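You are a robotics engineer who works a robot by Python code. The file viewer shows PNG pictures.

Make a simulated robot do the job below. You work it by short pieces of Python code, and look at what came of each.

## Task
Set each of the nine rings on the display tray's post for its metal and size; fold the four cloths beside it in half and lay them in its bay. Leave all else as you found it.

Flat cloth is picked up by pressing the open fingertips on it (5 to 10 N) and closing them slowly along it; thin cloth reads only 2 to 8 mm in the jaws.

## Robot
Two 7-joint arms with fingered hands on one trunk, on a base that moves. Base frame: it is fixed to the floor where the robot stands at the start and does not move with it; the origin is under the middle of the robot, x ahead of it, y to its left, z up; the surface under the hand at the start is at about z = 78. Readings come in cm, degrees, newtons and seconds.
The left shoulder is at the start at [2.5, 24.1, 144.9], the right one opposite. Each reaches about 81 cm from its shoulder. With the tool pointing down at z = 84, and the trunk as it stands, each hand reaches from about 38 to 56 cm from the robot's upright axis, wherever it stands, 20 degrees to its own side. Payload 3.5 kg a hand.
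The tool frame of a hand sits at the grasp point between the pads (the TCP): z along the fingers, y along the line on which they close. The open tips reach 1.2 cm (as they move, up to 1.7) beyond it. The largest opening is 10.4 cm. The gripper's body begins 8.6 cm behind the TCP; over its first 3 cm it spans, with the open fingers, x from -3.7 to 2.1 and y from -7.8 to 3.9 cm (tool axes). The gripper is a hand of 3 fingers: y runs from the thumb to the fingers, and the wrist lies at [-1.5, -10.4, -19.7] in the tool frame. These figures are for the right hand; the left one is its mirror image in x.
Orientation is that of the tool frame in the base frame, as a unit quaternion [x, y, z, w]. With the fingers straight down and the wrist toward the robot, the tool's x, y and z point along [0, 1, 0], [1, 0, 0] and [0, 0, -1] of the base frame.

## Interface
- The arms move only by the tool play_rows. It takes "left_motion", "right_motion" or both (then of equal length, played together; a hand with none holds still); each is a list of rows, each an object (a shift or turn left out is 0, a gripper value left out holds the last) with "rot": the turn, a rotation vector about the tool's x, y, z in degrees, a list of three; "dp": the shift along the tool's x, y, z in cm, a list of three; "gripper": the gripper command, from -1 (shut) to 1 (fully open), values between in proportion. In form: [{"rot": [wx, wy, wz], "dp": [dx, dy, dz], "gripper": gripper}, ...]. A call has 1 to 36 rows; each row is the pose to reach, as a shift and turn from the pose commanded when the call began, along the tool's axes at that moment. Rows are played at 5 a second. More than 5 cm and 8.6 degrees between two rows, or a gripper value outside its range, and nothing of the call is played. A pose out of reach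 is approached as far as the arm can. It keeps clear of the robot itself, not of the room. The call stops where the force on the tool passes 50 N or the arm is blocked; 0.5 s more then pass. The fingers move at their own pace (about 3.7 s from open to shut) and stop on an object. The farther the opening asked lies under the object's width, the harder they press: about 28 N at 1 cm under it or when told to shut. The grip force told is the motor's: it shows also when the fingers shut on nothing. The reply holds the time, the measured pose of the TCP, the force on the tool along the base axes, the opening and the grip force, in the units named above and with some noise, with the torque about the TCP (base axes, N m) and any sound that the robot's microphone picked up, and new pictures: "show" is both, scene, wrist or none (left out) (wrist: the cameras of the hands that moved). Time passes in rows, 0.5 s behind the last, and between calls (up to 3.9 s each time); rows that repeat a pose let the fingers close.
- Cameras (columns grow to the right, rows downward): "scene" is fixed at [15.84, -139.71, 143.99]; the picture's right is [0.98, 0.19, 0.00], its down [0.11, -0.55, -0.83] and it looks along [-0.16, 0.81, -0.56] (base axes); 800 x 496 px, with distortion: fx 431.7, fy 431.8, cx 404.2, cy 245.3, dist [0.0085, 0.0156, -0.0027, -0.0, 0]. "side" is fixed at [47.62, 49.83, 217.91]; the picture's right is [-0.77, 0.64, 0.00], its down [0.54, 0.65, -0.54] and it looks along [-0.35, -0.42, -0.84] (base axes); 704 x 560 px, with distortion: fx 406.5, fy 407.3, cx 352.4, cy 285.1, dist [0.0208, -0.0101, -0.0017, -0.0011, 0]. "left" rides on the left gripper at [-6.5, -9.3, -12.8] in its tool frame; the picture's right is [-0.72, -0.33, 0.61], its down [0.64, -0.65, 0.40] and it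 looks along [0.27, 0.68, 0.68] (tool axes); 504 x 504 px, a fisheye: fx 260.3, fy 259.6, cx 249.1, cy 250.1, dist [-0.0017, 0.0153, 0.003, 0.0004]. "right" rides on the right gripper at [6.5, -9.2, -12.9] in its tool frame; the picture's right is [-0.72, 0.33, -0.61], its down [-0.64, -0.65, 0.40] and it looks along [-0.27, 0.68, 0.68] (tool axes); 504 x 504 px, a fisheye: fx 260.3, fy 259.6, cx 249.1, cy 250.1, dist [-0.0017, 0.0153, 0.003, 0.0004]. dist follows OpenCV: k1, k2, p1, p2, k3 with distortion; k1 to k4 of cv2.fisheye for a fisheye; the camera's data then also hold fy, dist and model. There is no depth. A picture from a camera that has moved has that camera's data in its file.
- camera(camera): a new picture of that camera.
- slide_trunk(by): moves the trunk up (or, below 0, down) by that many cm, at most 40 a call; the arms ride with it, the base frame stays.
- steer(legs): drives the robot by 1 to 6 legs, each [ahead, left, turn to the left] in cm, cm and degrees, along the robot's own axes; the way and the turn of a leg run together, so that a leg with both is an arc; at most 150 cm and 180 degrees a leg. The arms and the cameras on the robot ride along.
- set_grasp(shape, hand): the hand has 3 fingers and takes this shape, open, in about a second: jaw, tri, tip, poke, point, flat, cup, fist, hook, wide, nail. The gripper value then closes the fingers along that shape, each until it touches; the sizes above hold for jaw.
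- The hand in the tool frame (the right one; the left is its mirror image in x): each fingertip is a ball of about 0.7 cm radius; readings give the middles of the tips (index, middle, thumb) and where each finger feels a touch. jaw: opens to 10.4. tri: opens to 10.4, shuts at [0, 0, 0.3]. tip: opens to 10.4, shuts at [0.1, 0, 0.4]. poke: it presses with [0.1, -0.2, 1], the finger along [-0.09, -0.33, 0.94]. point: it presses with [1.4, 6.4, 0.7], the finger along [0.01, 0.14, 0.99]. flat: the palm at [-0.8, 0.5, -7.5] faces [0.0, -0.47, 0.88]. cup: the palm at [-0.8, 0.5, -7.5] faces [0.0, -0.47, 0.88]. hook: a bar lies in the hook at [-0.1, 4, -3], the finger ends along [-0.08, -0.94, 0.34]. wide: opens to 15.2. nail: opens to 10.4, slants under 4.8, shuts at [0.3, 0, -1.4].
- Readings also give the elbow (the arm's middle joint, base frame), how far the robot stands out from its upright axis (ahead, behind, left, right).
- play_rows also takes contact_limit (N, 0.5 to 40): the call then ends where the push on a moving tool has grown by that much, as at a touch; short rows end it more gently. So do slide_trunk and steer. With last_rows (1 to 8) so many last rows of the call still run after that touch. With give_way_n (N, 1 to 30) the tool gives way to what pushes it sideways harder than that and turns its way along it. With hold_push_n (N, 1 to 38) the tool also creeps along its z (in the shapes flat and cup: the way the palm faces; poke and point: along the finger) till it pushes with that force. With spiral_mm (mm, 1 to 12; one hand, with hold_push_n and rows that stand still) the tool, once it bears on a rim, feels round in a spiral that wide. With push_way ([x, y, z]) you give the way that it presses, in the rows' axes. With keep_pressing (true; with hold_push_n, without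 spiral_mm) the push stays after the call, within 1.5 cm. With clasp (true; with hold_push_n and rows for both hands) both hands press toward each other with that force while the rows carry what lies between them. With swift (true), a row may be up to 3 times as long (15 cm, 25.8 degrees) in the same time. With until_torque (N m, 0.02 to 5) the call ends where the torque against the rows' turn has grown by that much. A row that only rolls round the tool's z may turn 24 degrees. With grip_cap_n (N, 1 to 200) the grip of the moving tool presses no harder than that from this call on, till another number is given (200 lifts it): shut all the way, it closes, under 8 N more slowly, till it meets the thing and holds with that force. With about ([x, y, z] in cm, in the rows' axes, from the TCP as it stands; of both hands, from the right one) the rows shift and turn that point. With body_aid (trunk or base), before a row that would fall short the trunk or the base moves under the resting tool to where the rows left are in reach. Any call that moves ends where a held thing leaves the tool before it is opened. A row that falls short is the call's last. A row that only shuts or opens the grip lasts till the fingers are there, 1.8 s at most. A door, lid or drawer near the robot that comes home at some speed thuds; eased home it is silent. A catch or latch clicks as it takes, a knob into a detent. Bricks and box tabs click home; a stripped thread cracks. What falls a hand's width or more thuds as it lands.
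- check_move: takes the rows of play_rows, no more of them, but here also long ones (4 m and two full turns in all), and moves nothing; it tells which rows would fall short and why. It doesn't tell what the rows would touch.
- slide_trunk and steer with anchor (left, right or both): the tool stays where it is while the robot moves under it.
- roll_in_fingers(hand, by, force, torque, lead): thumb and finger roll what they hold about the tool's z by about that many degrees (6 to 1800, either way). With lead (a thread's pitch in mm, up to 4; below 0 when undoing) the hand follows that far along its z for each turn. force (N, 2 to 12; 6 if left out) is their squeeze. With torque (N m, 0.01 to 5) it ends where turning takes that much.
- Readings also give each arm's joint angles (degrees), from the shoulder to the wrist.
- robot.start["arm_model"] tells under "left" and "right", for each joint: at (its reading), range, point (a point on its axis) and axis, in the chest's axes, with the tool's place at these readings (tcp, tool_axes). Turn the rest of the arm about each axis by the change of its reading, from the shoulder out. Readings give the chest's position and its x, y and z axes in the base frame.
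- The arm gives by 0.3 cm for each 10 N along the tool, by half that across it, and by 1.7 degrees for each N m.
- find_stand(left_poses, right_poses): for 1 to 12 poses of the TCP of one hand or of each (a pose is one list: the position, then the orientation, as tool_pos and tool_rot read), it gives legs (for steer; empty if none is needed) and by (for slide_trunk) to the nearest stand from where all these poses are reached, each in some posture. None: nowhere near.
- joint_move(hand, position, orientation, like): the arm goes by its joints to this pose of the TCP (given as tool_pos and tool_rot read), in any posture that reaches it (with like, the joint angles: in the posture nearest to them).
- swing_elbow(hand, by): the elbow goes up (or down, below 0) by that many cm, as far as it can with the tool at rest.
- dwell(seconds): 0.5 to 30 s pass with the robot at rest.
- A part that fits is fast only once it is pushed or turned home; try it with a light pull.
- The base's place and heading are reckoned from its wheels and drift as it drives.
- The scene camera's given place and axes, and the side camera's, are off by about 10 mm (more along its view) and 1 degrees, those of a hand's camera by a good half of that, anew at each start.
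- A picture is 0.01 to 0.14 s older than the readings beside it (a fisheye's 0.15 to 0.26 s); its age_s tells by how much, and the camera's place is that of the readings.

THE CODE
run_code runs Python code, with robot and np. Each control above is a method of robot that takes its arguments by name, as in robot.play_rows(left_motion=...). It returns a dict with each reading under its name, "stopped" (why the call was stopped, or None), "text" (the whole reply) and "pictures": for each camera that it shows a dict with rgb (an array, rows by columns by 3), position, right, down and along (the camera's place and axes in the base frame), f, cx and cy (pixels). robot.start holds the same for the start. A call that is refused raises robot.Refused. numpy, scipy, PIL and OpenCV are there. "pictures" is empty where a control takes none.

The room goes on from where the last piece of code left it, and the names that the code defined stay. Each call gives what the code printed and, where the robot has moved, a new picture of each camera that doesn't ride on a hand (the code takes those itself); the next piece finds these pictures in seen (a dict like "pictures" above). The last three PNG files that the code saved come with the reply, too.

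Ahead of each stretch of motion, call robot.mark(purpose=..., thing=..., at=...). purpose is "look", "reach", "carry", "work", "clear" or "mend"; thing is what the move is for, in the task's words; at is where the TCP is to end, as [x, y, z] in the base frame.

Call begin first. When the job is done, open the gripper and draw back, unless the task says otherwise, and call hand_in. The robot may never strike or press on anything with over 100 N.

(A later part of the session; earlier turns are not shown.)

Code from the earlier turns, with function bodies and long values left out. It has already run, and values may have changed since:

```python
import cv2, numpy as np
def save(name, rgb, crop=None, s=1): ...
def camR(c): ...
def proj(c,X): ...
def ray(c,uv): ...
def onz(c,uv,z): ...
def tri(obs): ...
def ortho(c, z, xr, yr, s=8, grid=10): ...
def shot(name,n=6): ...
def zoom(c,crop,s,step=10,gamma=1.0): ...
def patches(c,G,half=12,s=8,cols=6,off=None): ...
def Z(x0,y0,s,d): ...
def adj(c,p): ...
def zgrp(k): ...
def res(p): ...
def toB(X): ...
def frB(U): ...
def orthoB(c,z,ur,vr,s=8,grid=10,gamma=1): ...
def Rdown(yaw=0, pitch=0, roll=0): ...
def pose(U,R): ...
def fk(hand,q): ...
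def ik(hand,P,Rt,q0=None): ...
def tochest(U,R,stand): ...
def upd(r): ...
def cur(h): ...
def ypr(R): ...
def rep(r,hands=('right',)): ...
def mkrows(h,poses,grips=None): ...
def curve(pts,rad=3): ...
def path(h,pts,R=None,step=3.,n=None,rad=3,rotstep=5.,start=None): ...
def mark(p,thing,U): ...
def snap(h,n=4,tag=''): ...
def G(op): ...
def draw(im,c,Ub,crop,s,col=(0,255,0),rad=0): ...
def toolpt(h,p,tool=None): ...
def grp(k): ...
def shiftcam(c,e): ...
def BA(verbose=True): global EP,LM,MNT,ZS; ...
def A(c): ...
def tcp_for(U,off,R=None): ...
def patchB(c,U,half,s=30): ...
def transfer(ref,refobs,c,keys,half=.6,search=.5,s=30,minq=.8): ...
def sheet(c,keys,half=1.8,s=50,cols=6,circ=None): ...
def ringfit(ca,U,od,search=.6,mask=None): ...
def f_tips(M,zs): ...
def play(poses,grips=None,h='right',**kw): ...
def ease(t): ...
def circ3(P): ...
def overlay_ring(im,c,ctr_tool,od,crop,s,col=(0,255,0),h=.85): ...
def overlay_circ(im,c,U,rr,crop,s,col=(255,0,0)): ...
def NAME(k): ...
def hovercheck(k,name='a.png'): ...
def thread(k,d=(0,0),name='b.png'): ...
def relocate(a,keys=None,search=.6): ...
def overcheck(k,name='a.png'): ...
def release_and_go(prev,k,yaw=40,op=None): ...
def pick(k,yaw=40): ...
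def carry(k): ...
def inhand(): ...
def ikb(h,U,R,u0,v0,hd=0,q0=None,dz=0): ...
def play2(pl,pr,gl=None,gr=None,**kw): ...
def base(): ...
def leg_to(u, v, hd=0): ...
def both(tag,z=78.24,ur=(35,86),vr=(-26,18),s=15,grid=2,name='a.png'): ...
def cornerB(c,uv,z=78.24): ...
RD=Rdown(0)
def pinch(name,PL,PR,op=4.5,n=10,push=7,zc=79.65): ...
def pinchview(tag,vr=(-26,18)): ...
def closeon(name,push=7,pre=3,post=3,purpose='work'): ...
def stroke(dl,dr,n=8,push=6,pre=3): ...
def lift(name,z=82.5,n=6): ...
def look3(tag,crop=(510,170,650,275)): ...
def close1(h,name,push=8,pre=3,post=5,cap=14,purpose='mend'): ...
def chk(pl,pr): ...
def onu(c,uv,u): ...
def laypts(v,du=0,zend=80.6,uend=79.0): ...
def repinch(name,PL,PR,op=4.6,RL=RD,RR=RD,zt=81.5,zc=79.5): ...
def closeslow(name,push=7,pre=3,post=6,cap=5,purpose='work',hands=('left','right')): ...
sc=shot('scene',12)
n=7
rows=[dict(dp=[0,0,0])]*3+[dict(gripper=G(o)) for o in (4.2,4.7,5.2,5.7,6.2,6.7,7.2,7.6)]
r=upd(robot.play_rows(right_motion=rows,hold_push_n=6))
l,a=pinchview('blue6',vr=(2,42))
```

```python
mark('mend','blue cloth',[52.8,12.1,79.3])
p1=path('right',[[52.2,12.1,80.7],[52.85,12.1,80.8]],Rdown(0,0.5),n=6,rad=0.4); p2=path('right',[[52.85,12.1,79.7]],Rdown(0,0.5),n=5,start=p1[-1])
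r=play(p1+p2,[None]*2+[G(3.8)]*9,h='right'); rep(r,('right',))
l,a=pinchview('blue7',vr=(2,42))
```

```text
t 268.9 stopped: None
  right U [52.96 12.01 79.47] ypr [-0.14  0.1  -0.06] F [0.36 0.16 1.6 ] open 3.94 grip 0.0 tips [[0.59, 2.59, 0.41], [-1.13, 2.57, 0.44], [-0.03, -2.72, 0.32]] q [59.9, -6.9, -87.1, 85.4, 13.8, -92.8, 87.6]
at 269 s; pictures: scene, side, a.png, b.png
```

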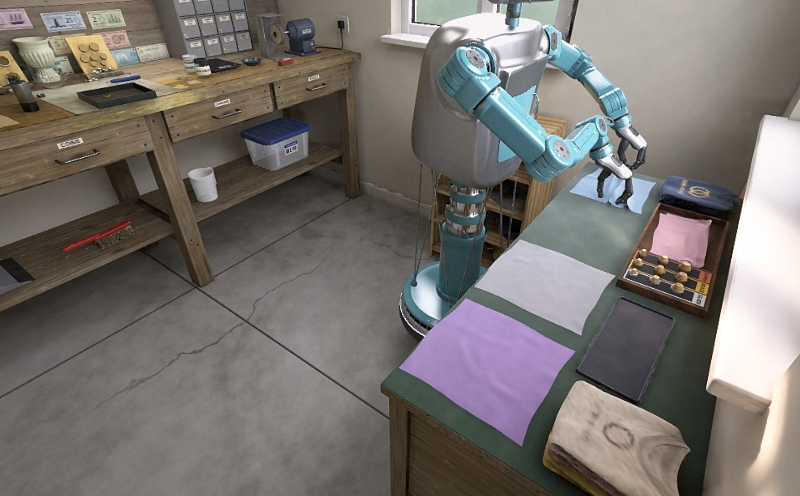

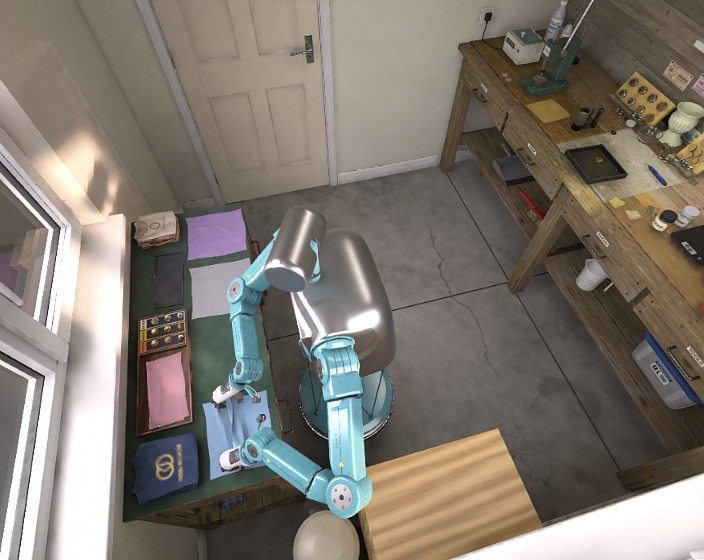

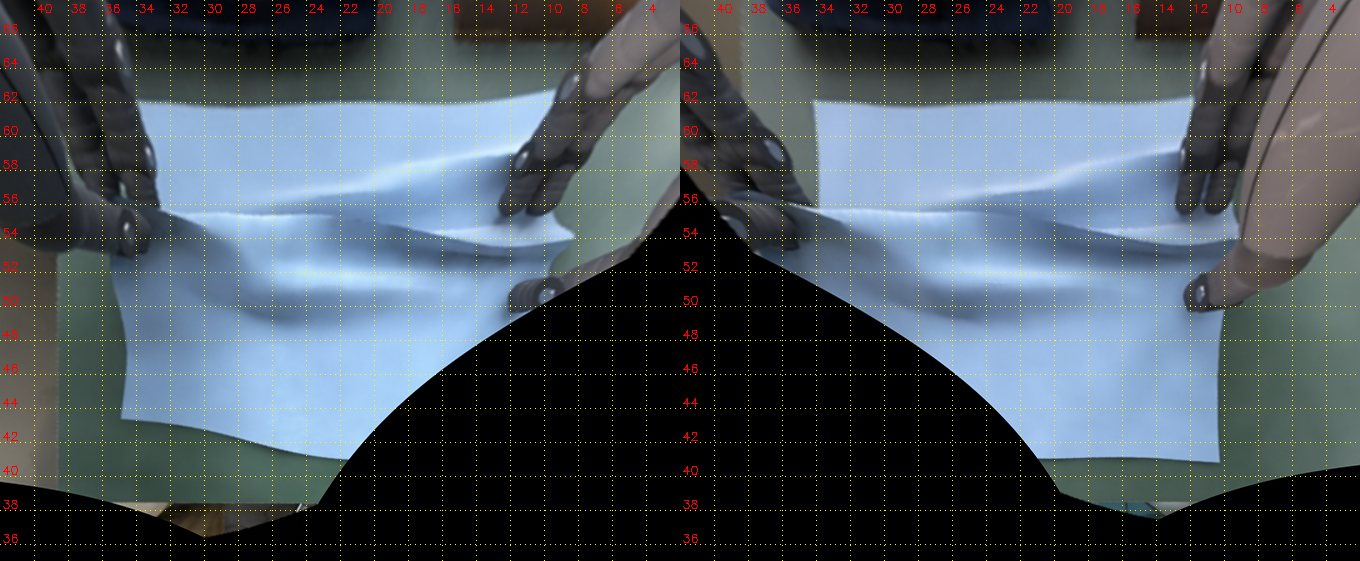

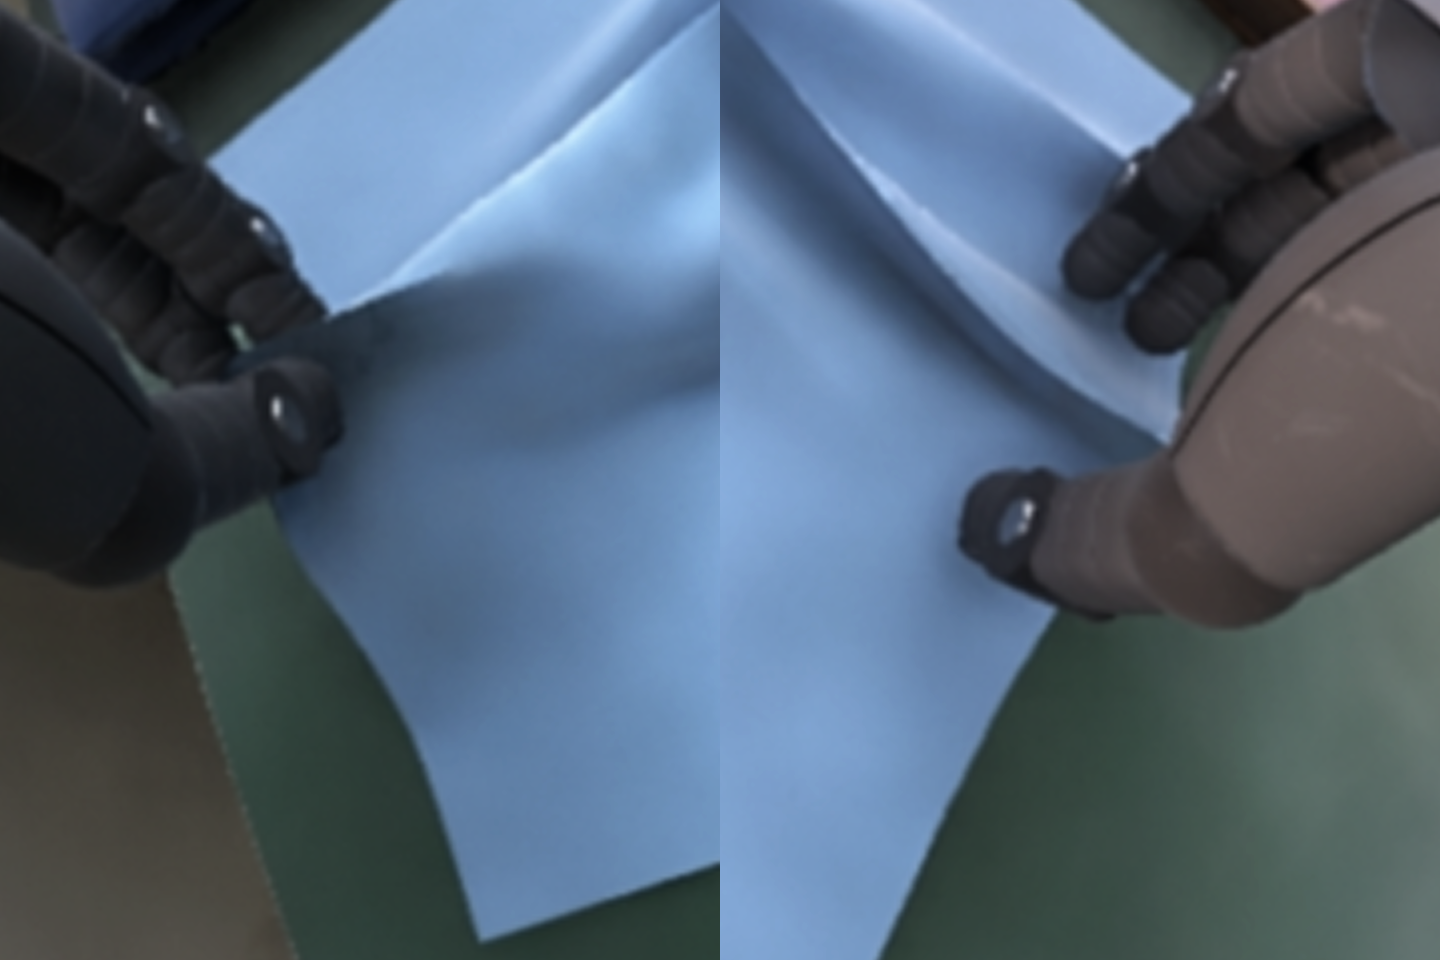

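```python
mark('mend','blue cloth',[53.6,12.1,79.2])
rows=[dict(dp=[0,0,0])]*3+[dict(dp=[0,0.8*min(1,(i+1)/6),0],gripper=-1) for i in range(7)]+[dict(dp=[0,0.8,0],gripper=-1)]*2
r=upd(robot.play_rows(right_motion=rows,hold_push_n=6,grip_cap_n=6.5)); rep(r,('left','right'))
l,a=pinchview('blue8',vr=(2,42))
```

```text
t 271.9 stopped: None
  left U [52.04 32.38 81.61] ypr [-0.2  -0.41 -0.01] F [ 0.16  0.62 -1.4 ] open 1.38 grip 13.1 tips [[-0.48, 1.4, 0.22], [1.08, 1.19, 0.2], [-0.16, 0.04, -0.11]] q [22.7, 73.1, -42.1, 127.3, 28.1, -57.7, 60.5]
  right U [53.9  12.05 79.22] ypr [-0.04  0.92 -0.05] F [ 3.12 -0.35  4.  ] open 0.37 grip 6.4 tips [[0.57, -0.09, 0.26], [-1.13, 0.2, 0.39], [0.02, -1.5, 0.26]] q [60.0, -7.1, -87.0, 83.6, 13.2, -91.2, 87.1]
at 272 s; pictures: scene, side, a.png, b.png
```

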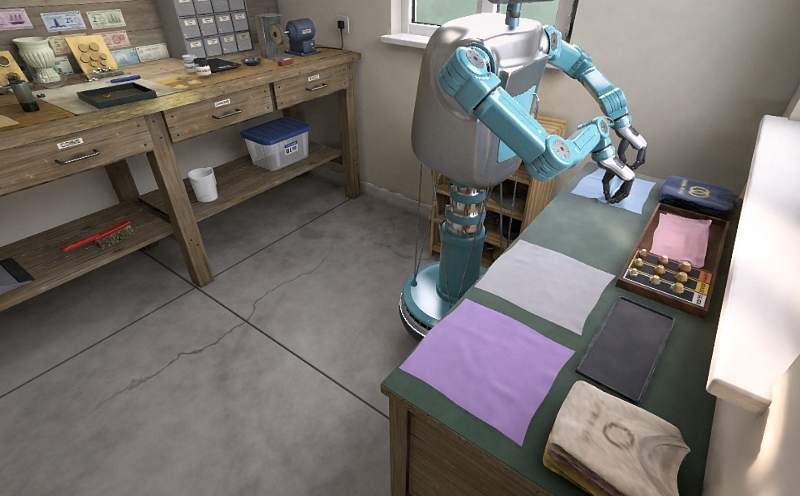

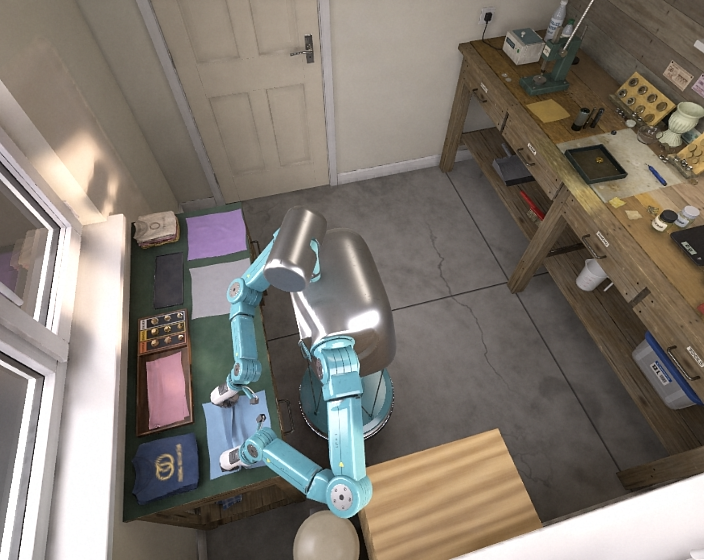

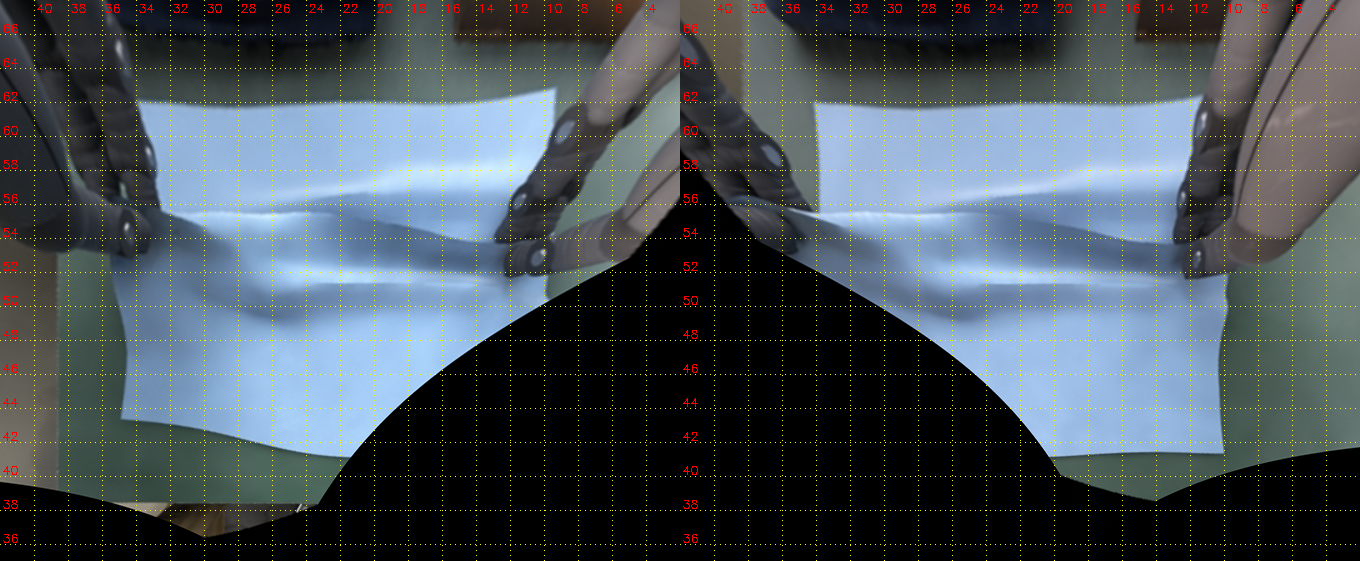

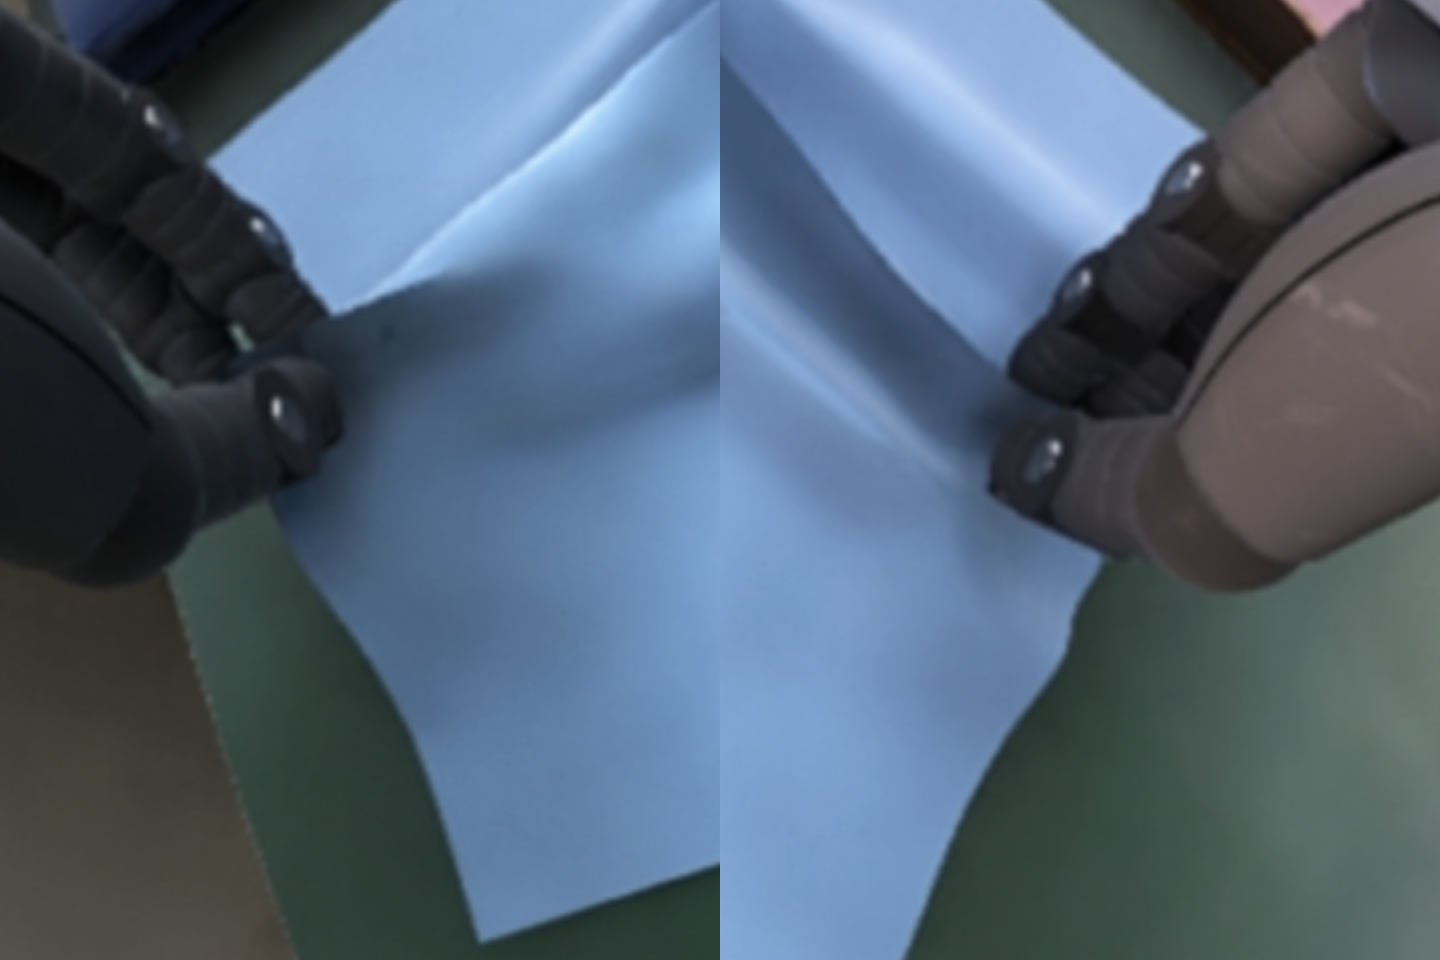

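```python
mark('mend','blue cloth',[53.7,12.1,81.3])
U,_=cur('right')
rows=[dict(gripper=-1)]*2+mkrows('right',path('right',[[53.7,12.1,81.4]],RD,n=7))
r=upd(robot.play_rows(right_motion=rows,grip_cap_n=11)); rep(r,('left','right'))
l,a=pinchview('blue9',vr=(2,42))
sc=shot('scene',12); sc['name']='scene'; save('c.png',zoom(sc,(570,175,650,220),14,gamma=1.3))
```

```text
t 274.1 stopped: None
  left U [52.03 32.4  81.62] ypr [-0.2  -0.41 -0.01] F [ 0.12  0.71 -1.3 ] open 1.38 grip 13.3 tips [[-0.48, 1.4, 0.22], [1.08, 1.19, 0.2], [-0.16, 0.04, -0.11]] q [22.7, 73.2, -42.1, 127.4, 28.1, -57.7, 60.6]
  right U [53.6  12.03 81.17] ypr [ 0.12 -0.28 -0.23] F [0.73 0.33 1.  ] open 0.0 grip 10.9 tips [[0.75, -0.09, 0.31], [-1.16, -0.19, 0.36], [-0.1, -1.29, 0.21]] q [64.1, -6.9, -87.9, 86.1, 18.6, -93.5, 88.6]
at 274 s; pictures: scene, side, a.png, b.png, c.png
```

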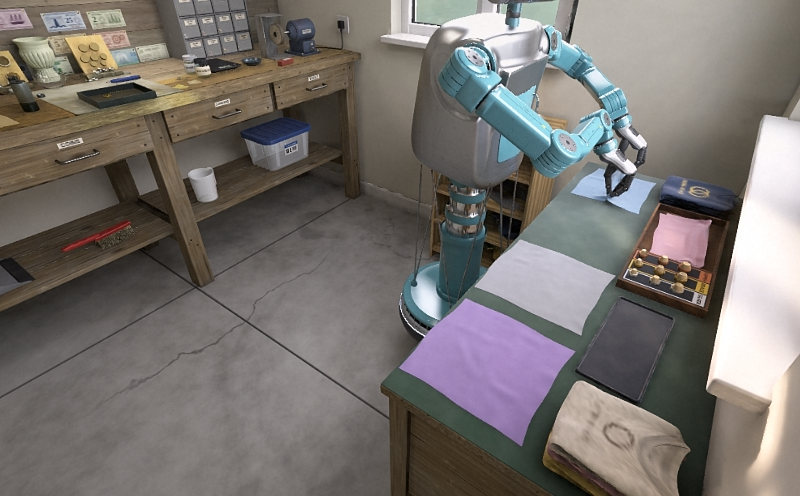

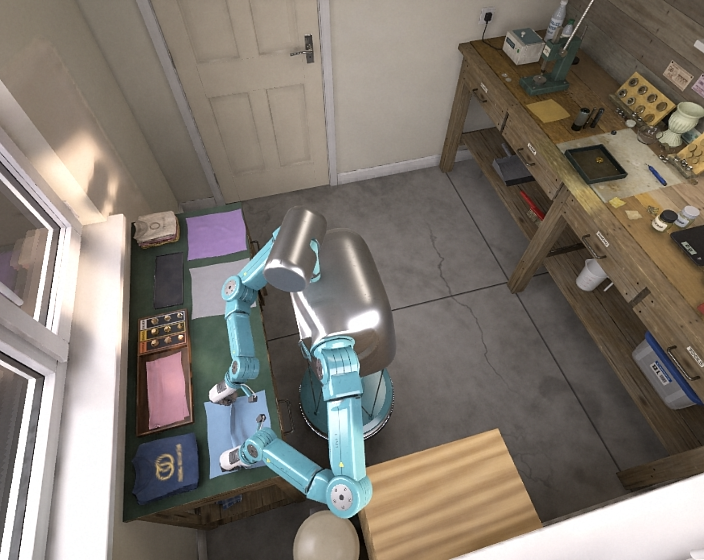

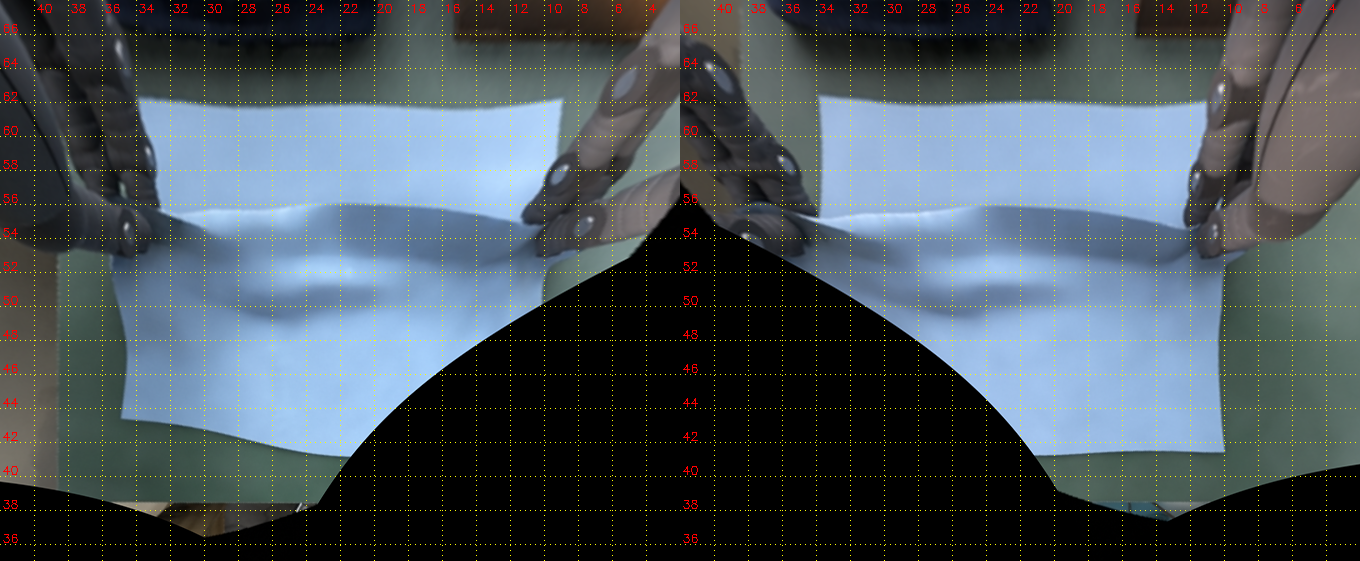

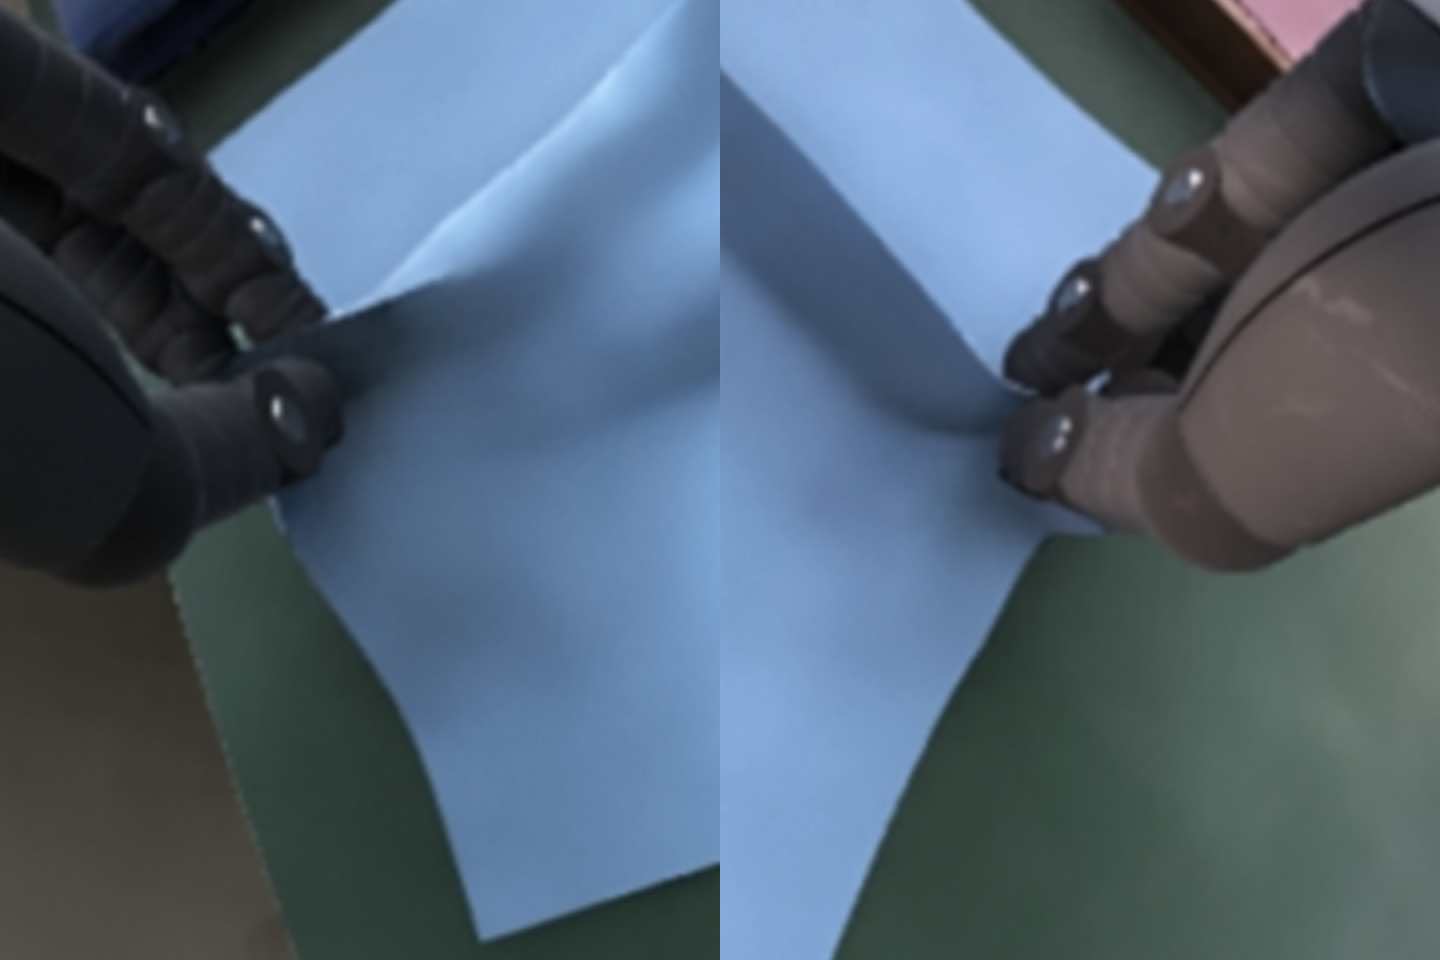

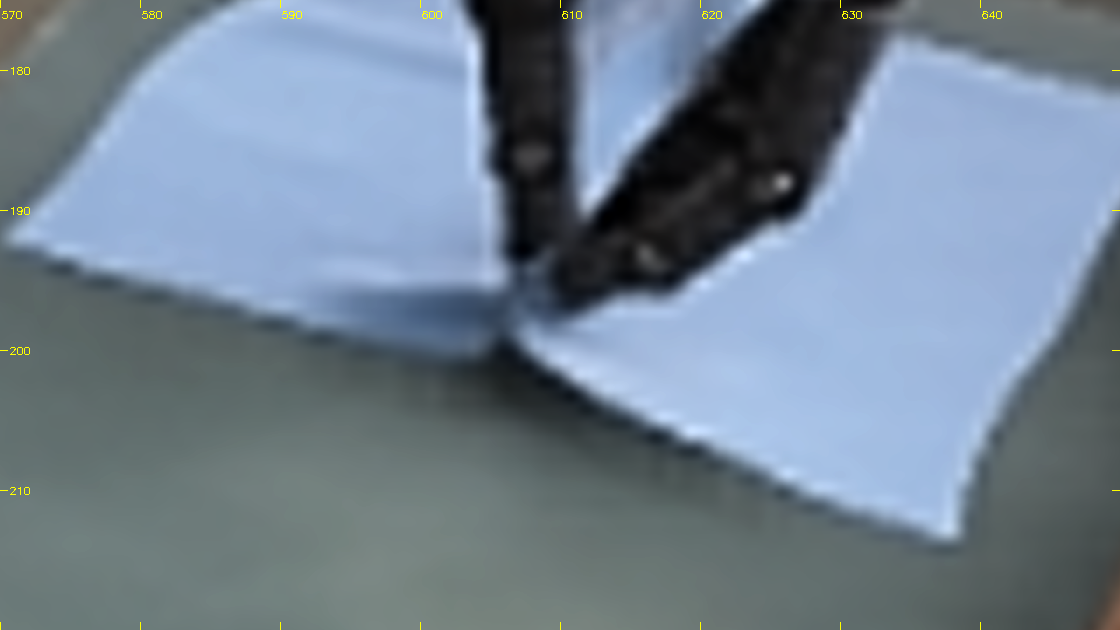

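```python
mark('mend','blue cloth',[51.4,12.05,79.3])
p1=path('right',[[52.6,12.05,81.1]],RD,n=4); p2=path('right',[[51.5,12.05,80.9]],RD,n=4,start=p1[-1])
r=play(p1+p2,[None]*4+[G(1.9)]*4,h='right'); rep(r,('left','right'))
l,a=pinchview('blue10',vr=(2,42))
sc=shot('scene',12); sc['name']='scene'; save('c.png',zoom(sc,(570,175,650,220),14,gamma=1.3))
```

```text
t 276.1 stopped: None
  left U [52.04 32.39 81.61] ypr [-0.2  -0.41 -0.01] F [ 0.11  0.49 -1.2 ] open 1.38 grip 13.3 tips [[-0.48, 1.4, 0.22], [1.08, 1.19, 0.2], [-0.16, 0.04, -0.11]] q [22.7, 73.1, -42.1, 127.4, 28.1, -57.7, 60.6]
  right U [51.46 12.08 80.93] ypr [ 0.12 -0.19  0.12] F [0.63 0.06 0.9 ] open 1.96 grip 0.0 tips [[0.69, 1.58, 0.4], [-1.01, 1.68, 0.39], [0.0, -1.78, 0.33]] q [62.4, -6.6, -88.9, 89.9, 16.9, -96.0, 90.7]
at 276 s; pictures: scene, side, a.png, b.png, c.png
```

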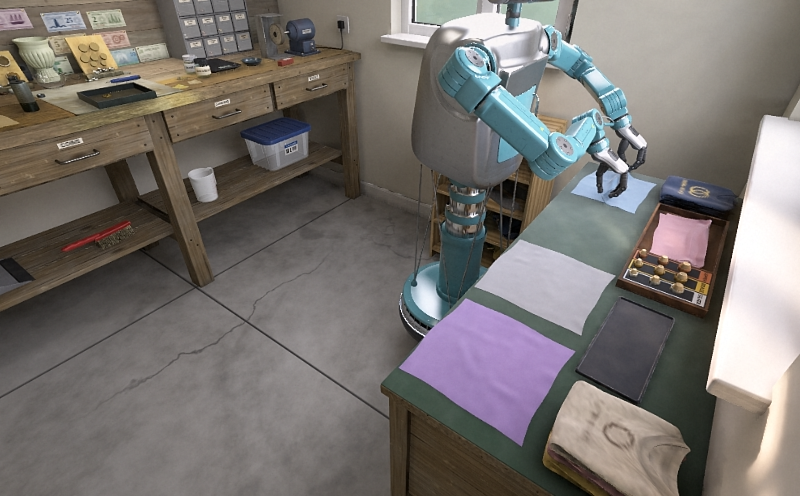

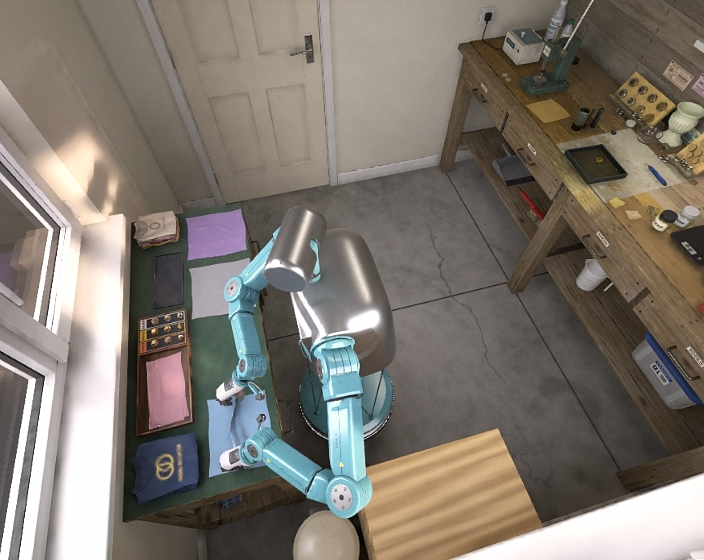

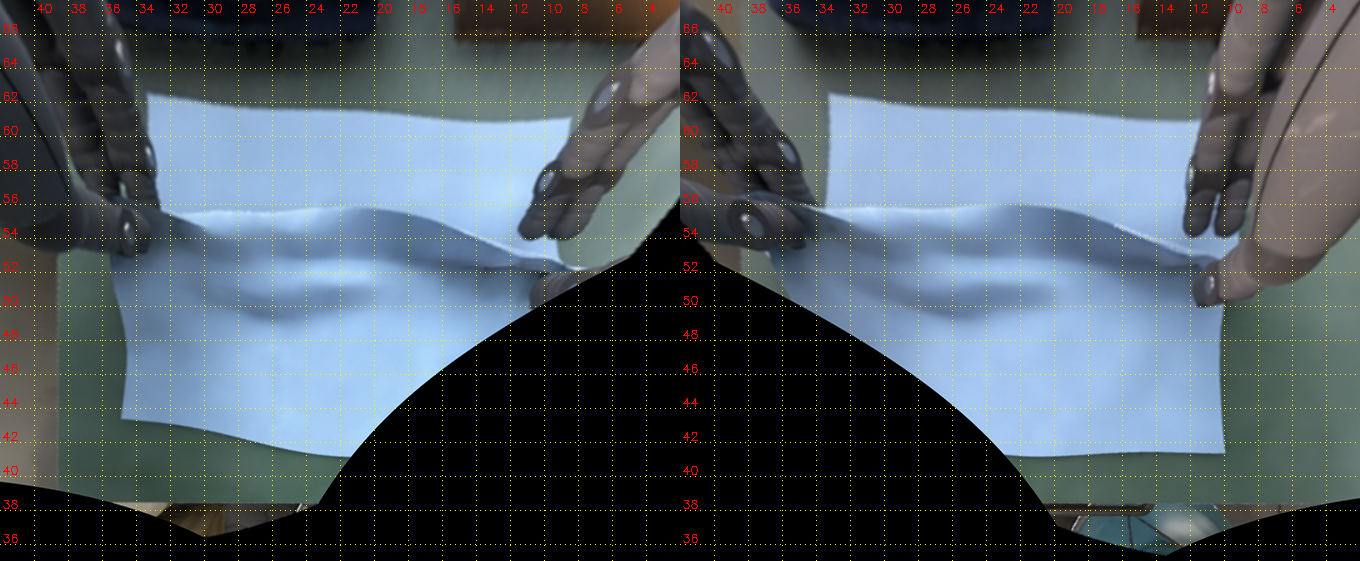

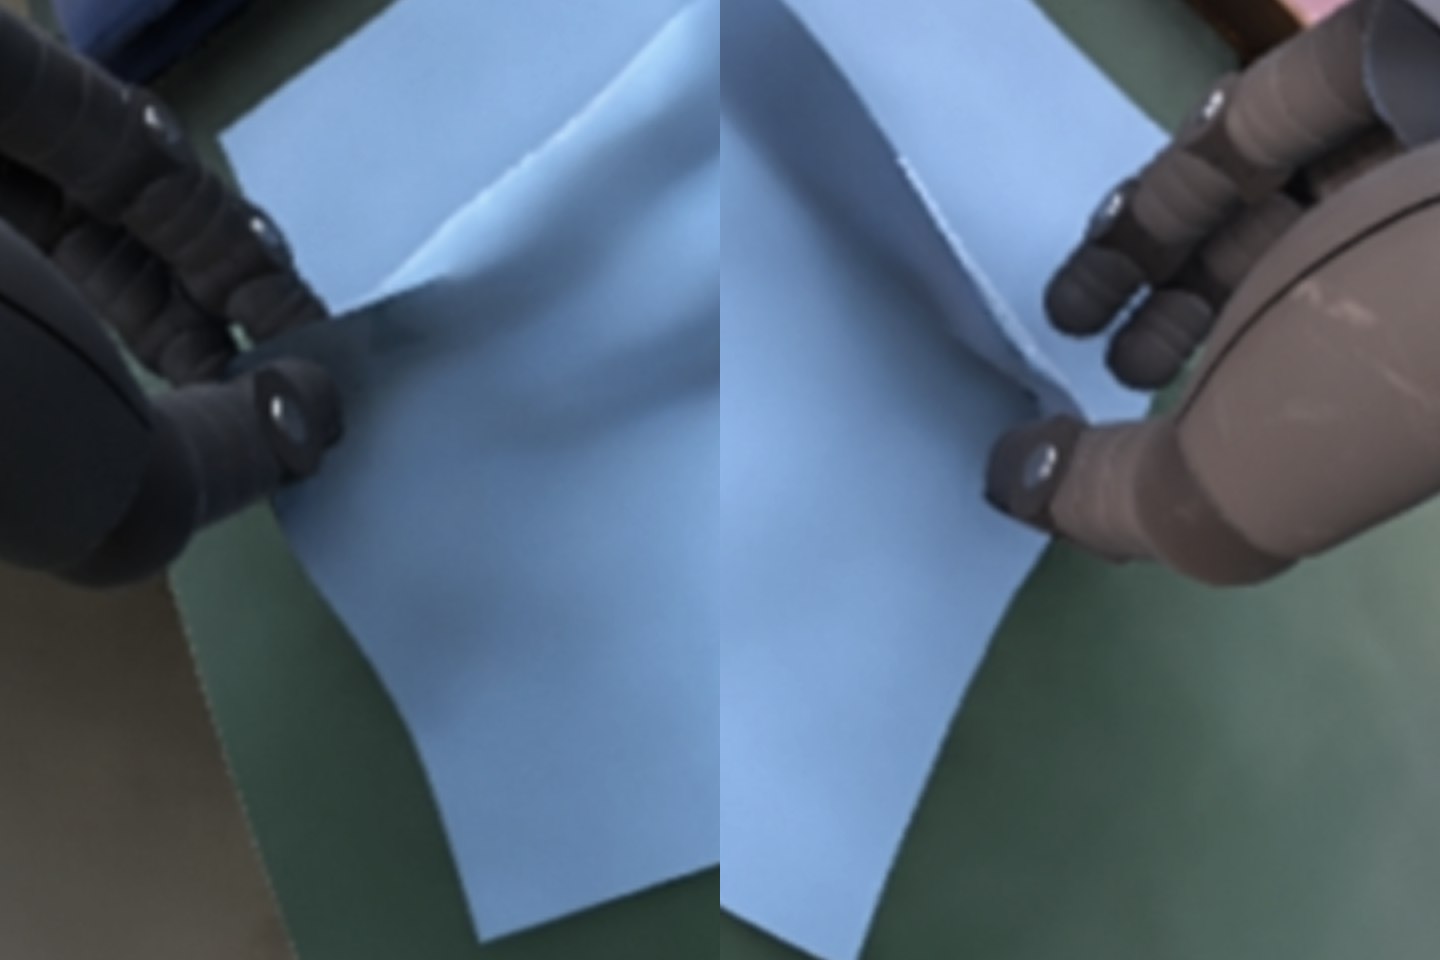

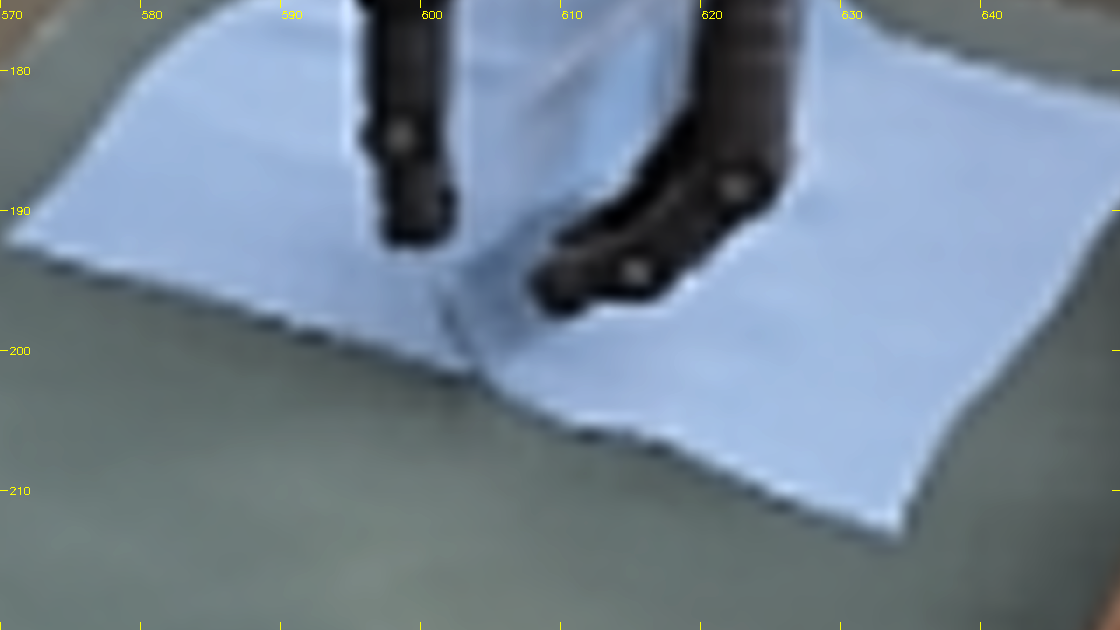

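```python
mark('mend','blue cloth',[52.0,12.1,79.2])
r=play(path('right',[[51.05,12.1,80.3],[51.05,12.1,79.35]],Rdown(0,0.8),n=5,rad=0.3),[G(2.4)]*5,h='right'); rep(r,('right',))
l,a=pinchview('blue11',vr=(2,42)); import shutil; shutil.copy('b.png','b0.png')
rows=[dict(dp=[0,0,0])]*2+[dict(dp=[0,1.1*min(1,(i+1)/4),0],gripper=-1) for i in range(5)]+[dict(dp=[0,1.1,0],gripper=-1)]*2
r=upd(robot.play_rows(right_motion=rows,hold_push_n=8,grip_cap_n=7.5)); rep(r,('left','right'))
l,a=pinchview('blue12',vr=(2,42))
sc=shot('scene',12); sc['name']='scene'; save('c.png',zoom(sc,(570,175,650,220),14,gamma=1.3))
```

```text
t 277.5 stopped: None
  right U [51.05 12.11 79.37] ypr [0.12 0.48 0.1 ] F [0.56 0.47 1.1 ] open 2.35 grip 0.2 tips [[0.59, 1.87, 0.43], [-1.12, 1.86, 0.42], [0.01, -1.9, 0.34]] q [60.8, -6.7, -90.7, 88.7, 14.7, -94.7, 91.7]
t 279.6 stopped: None
  left U [52.01 32.39 81.61] ypr [-0.2  -0.41 -0.01] F [-0.01  0.76 -1.  ] open 1.38 grip 13.4 tips [[-0.48, 1.4, 0.22], [1.08, 1.19, 0.2], [-0.16, 0.04, -0.11]] q [22.7, 73.1, -42.1, 127.4, 28.1, -57.7, 60.6]
  right U [52.1  12.19 79.24] ypr [0.21 0.38 0.16] F [-1.49  0.87  5.9 ] open 0.36 grip 7.7 tips [[0.66, -0.16, 0.17], [-1.06, 0.02, 0.31], [-0.04, -1.58, 0.35]] q [61.1, -6.8, -89.9, 86.6, 15.2, -92.9, 90.5]
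at 280 s; pictures: scene, side, a.png, b.png, c.png
```

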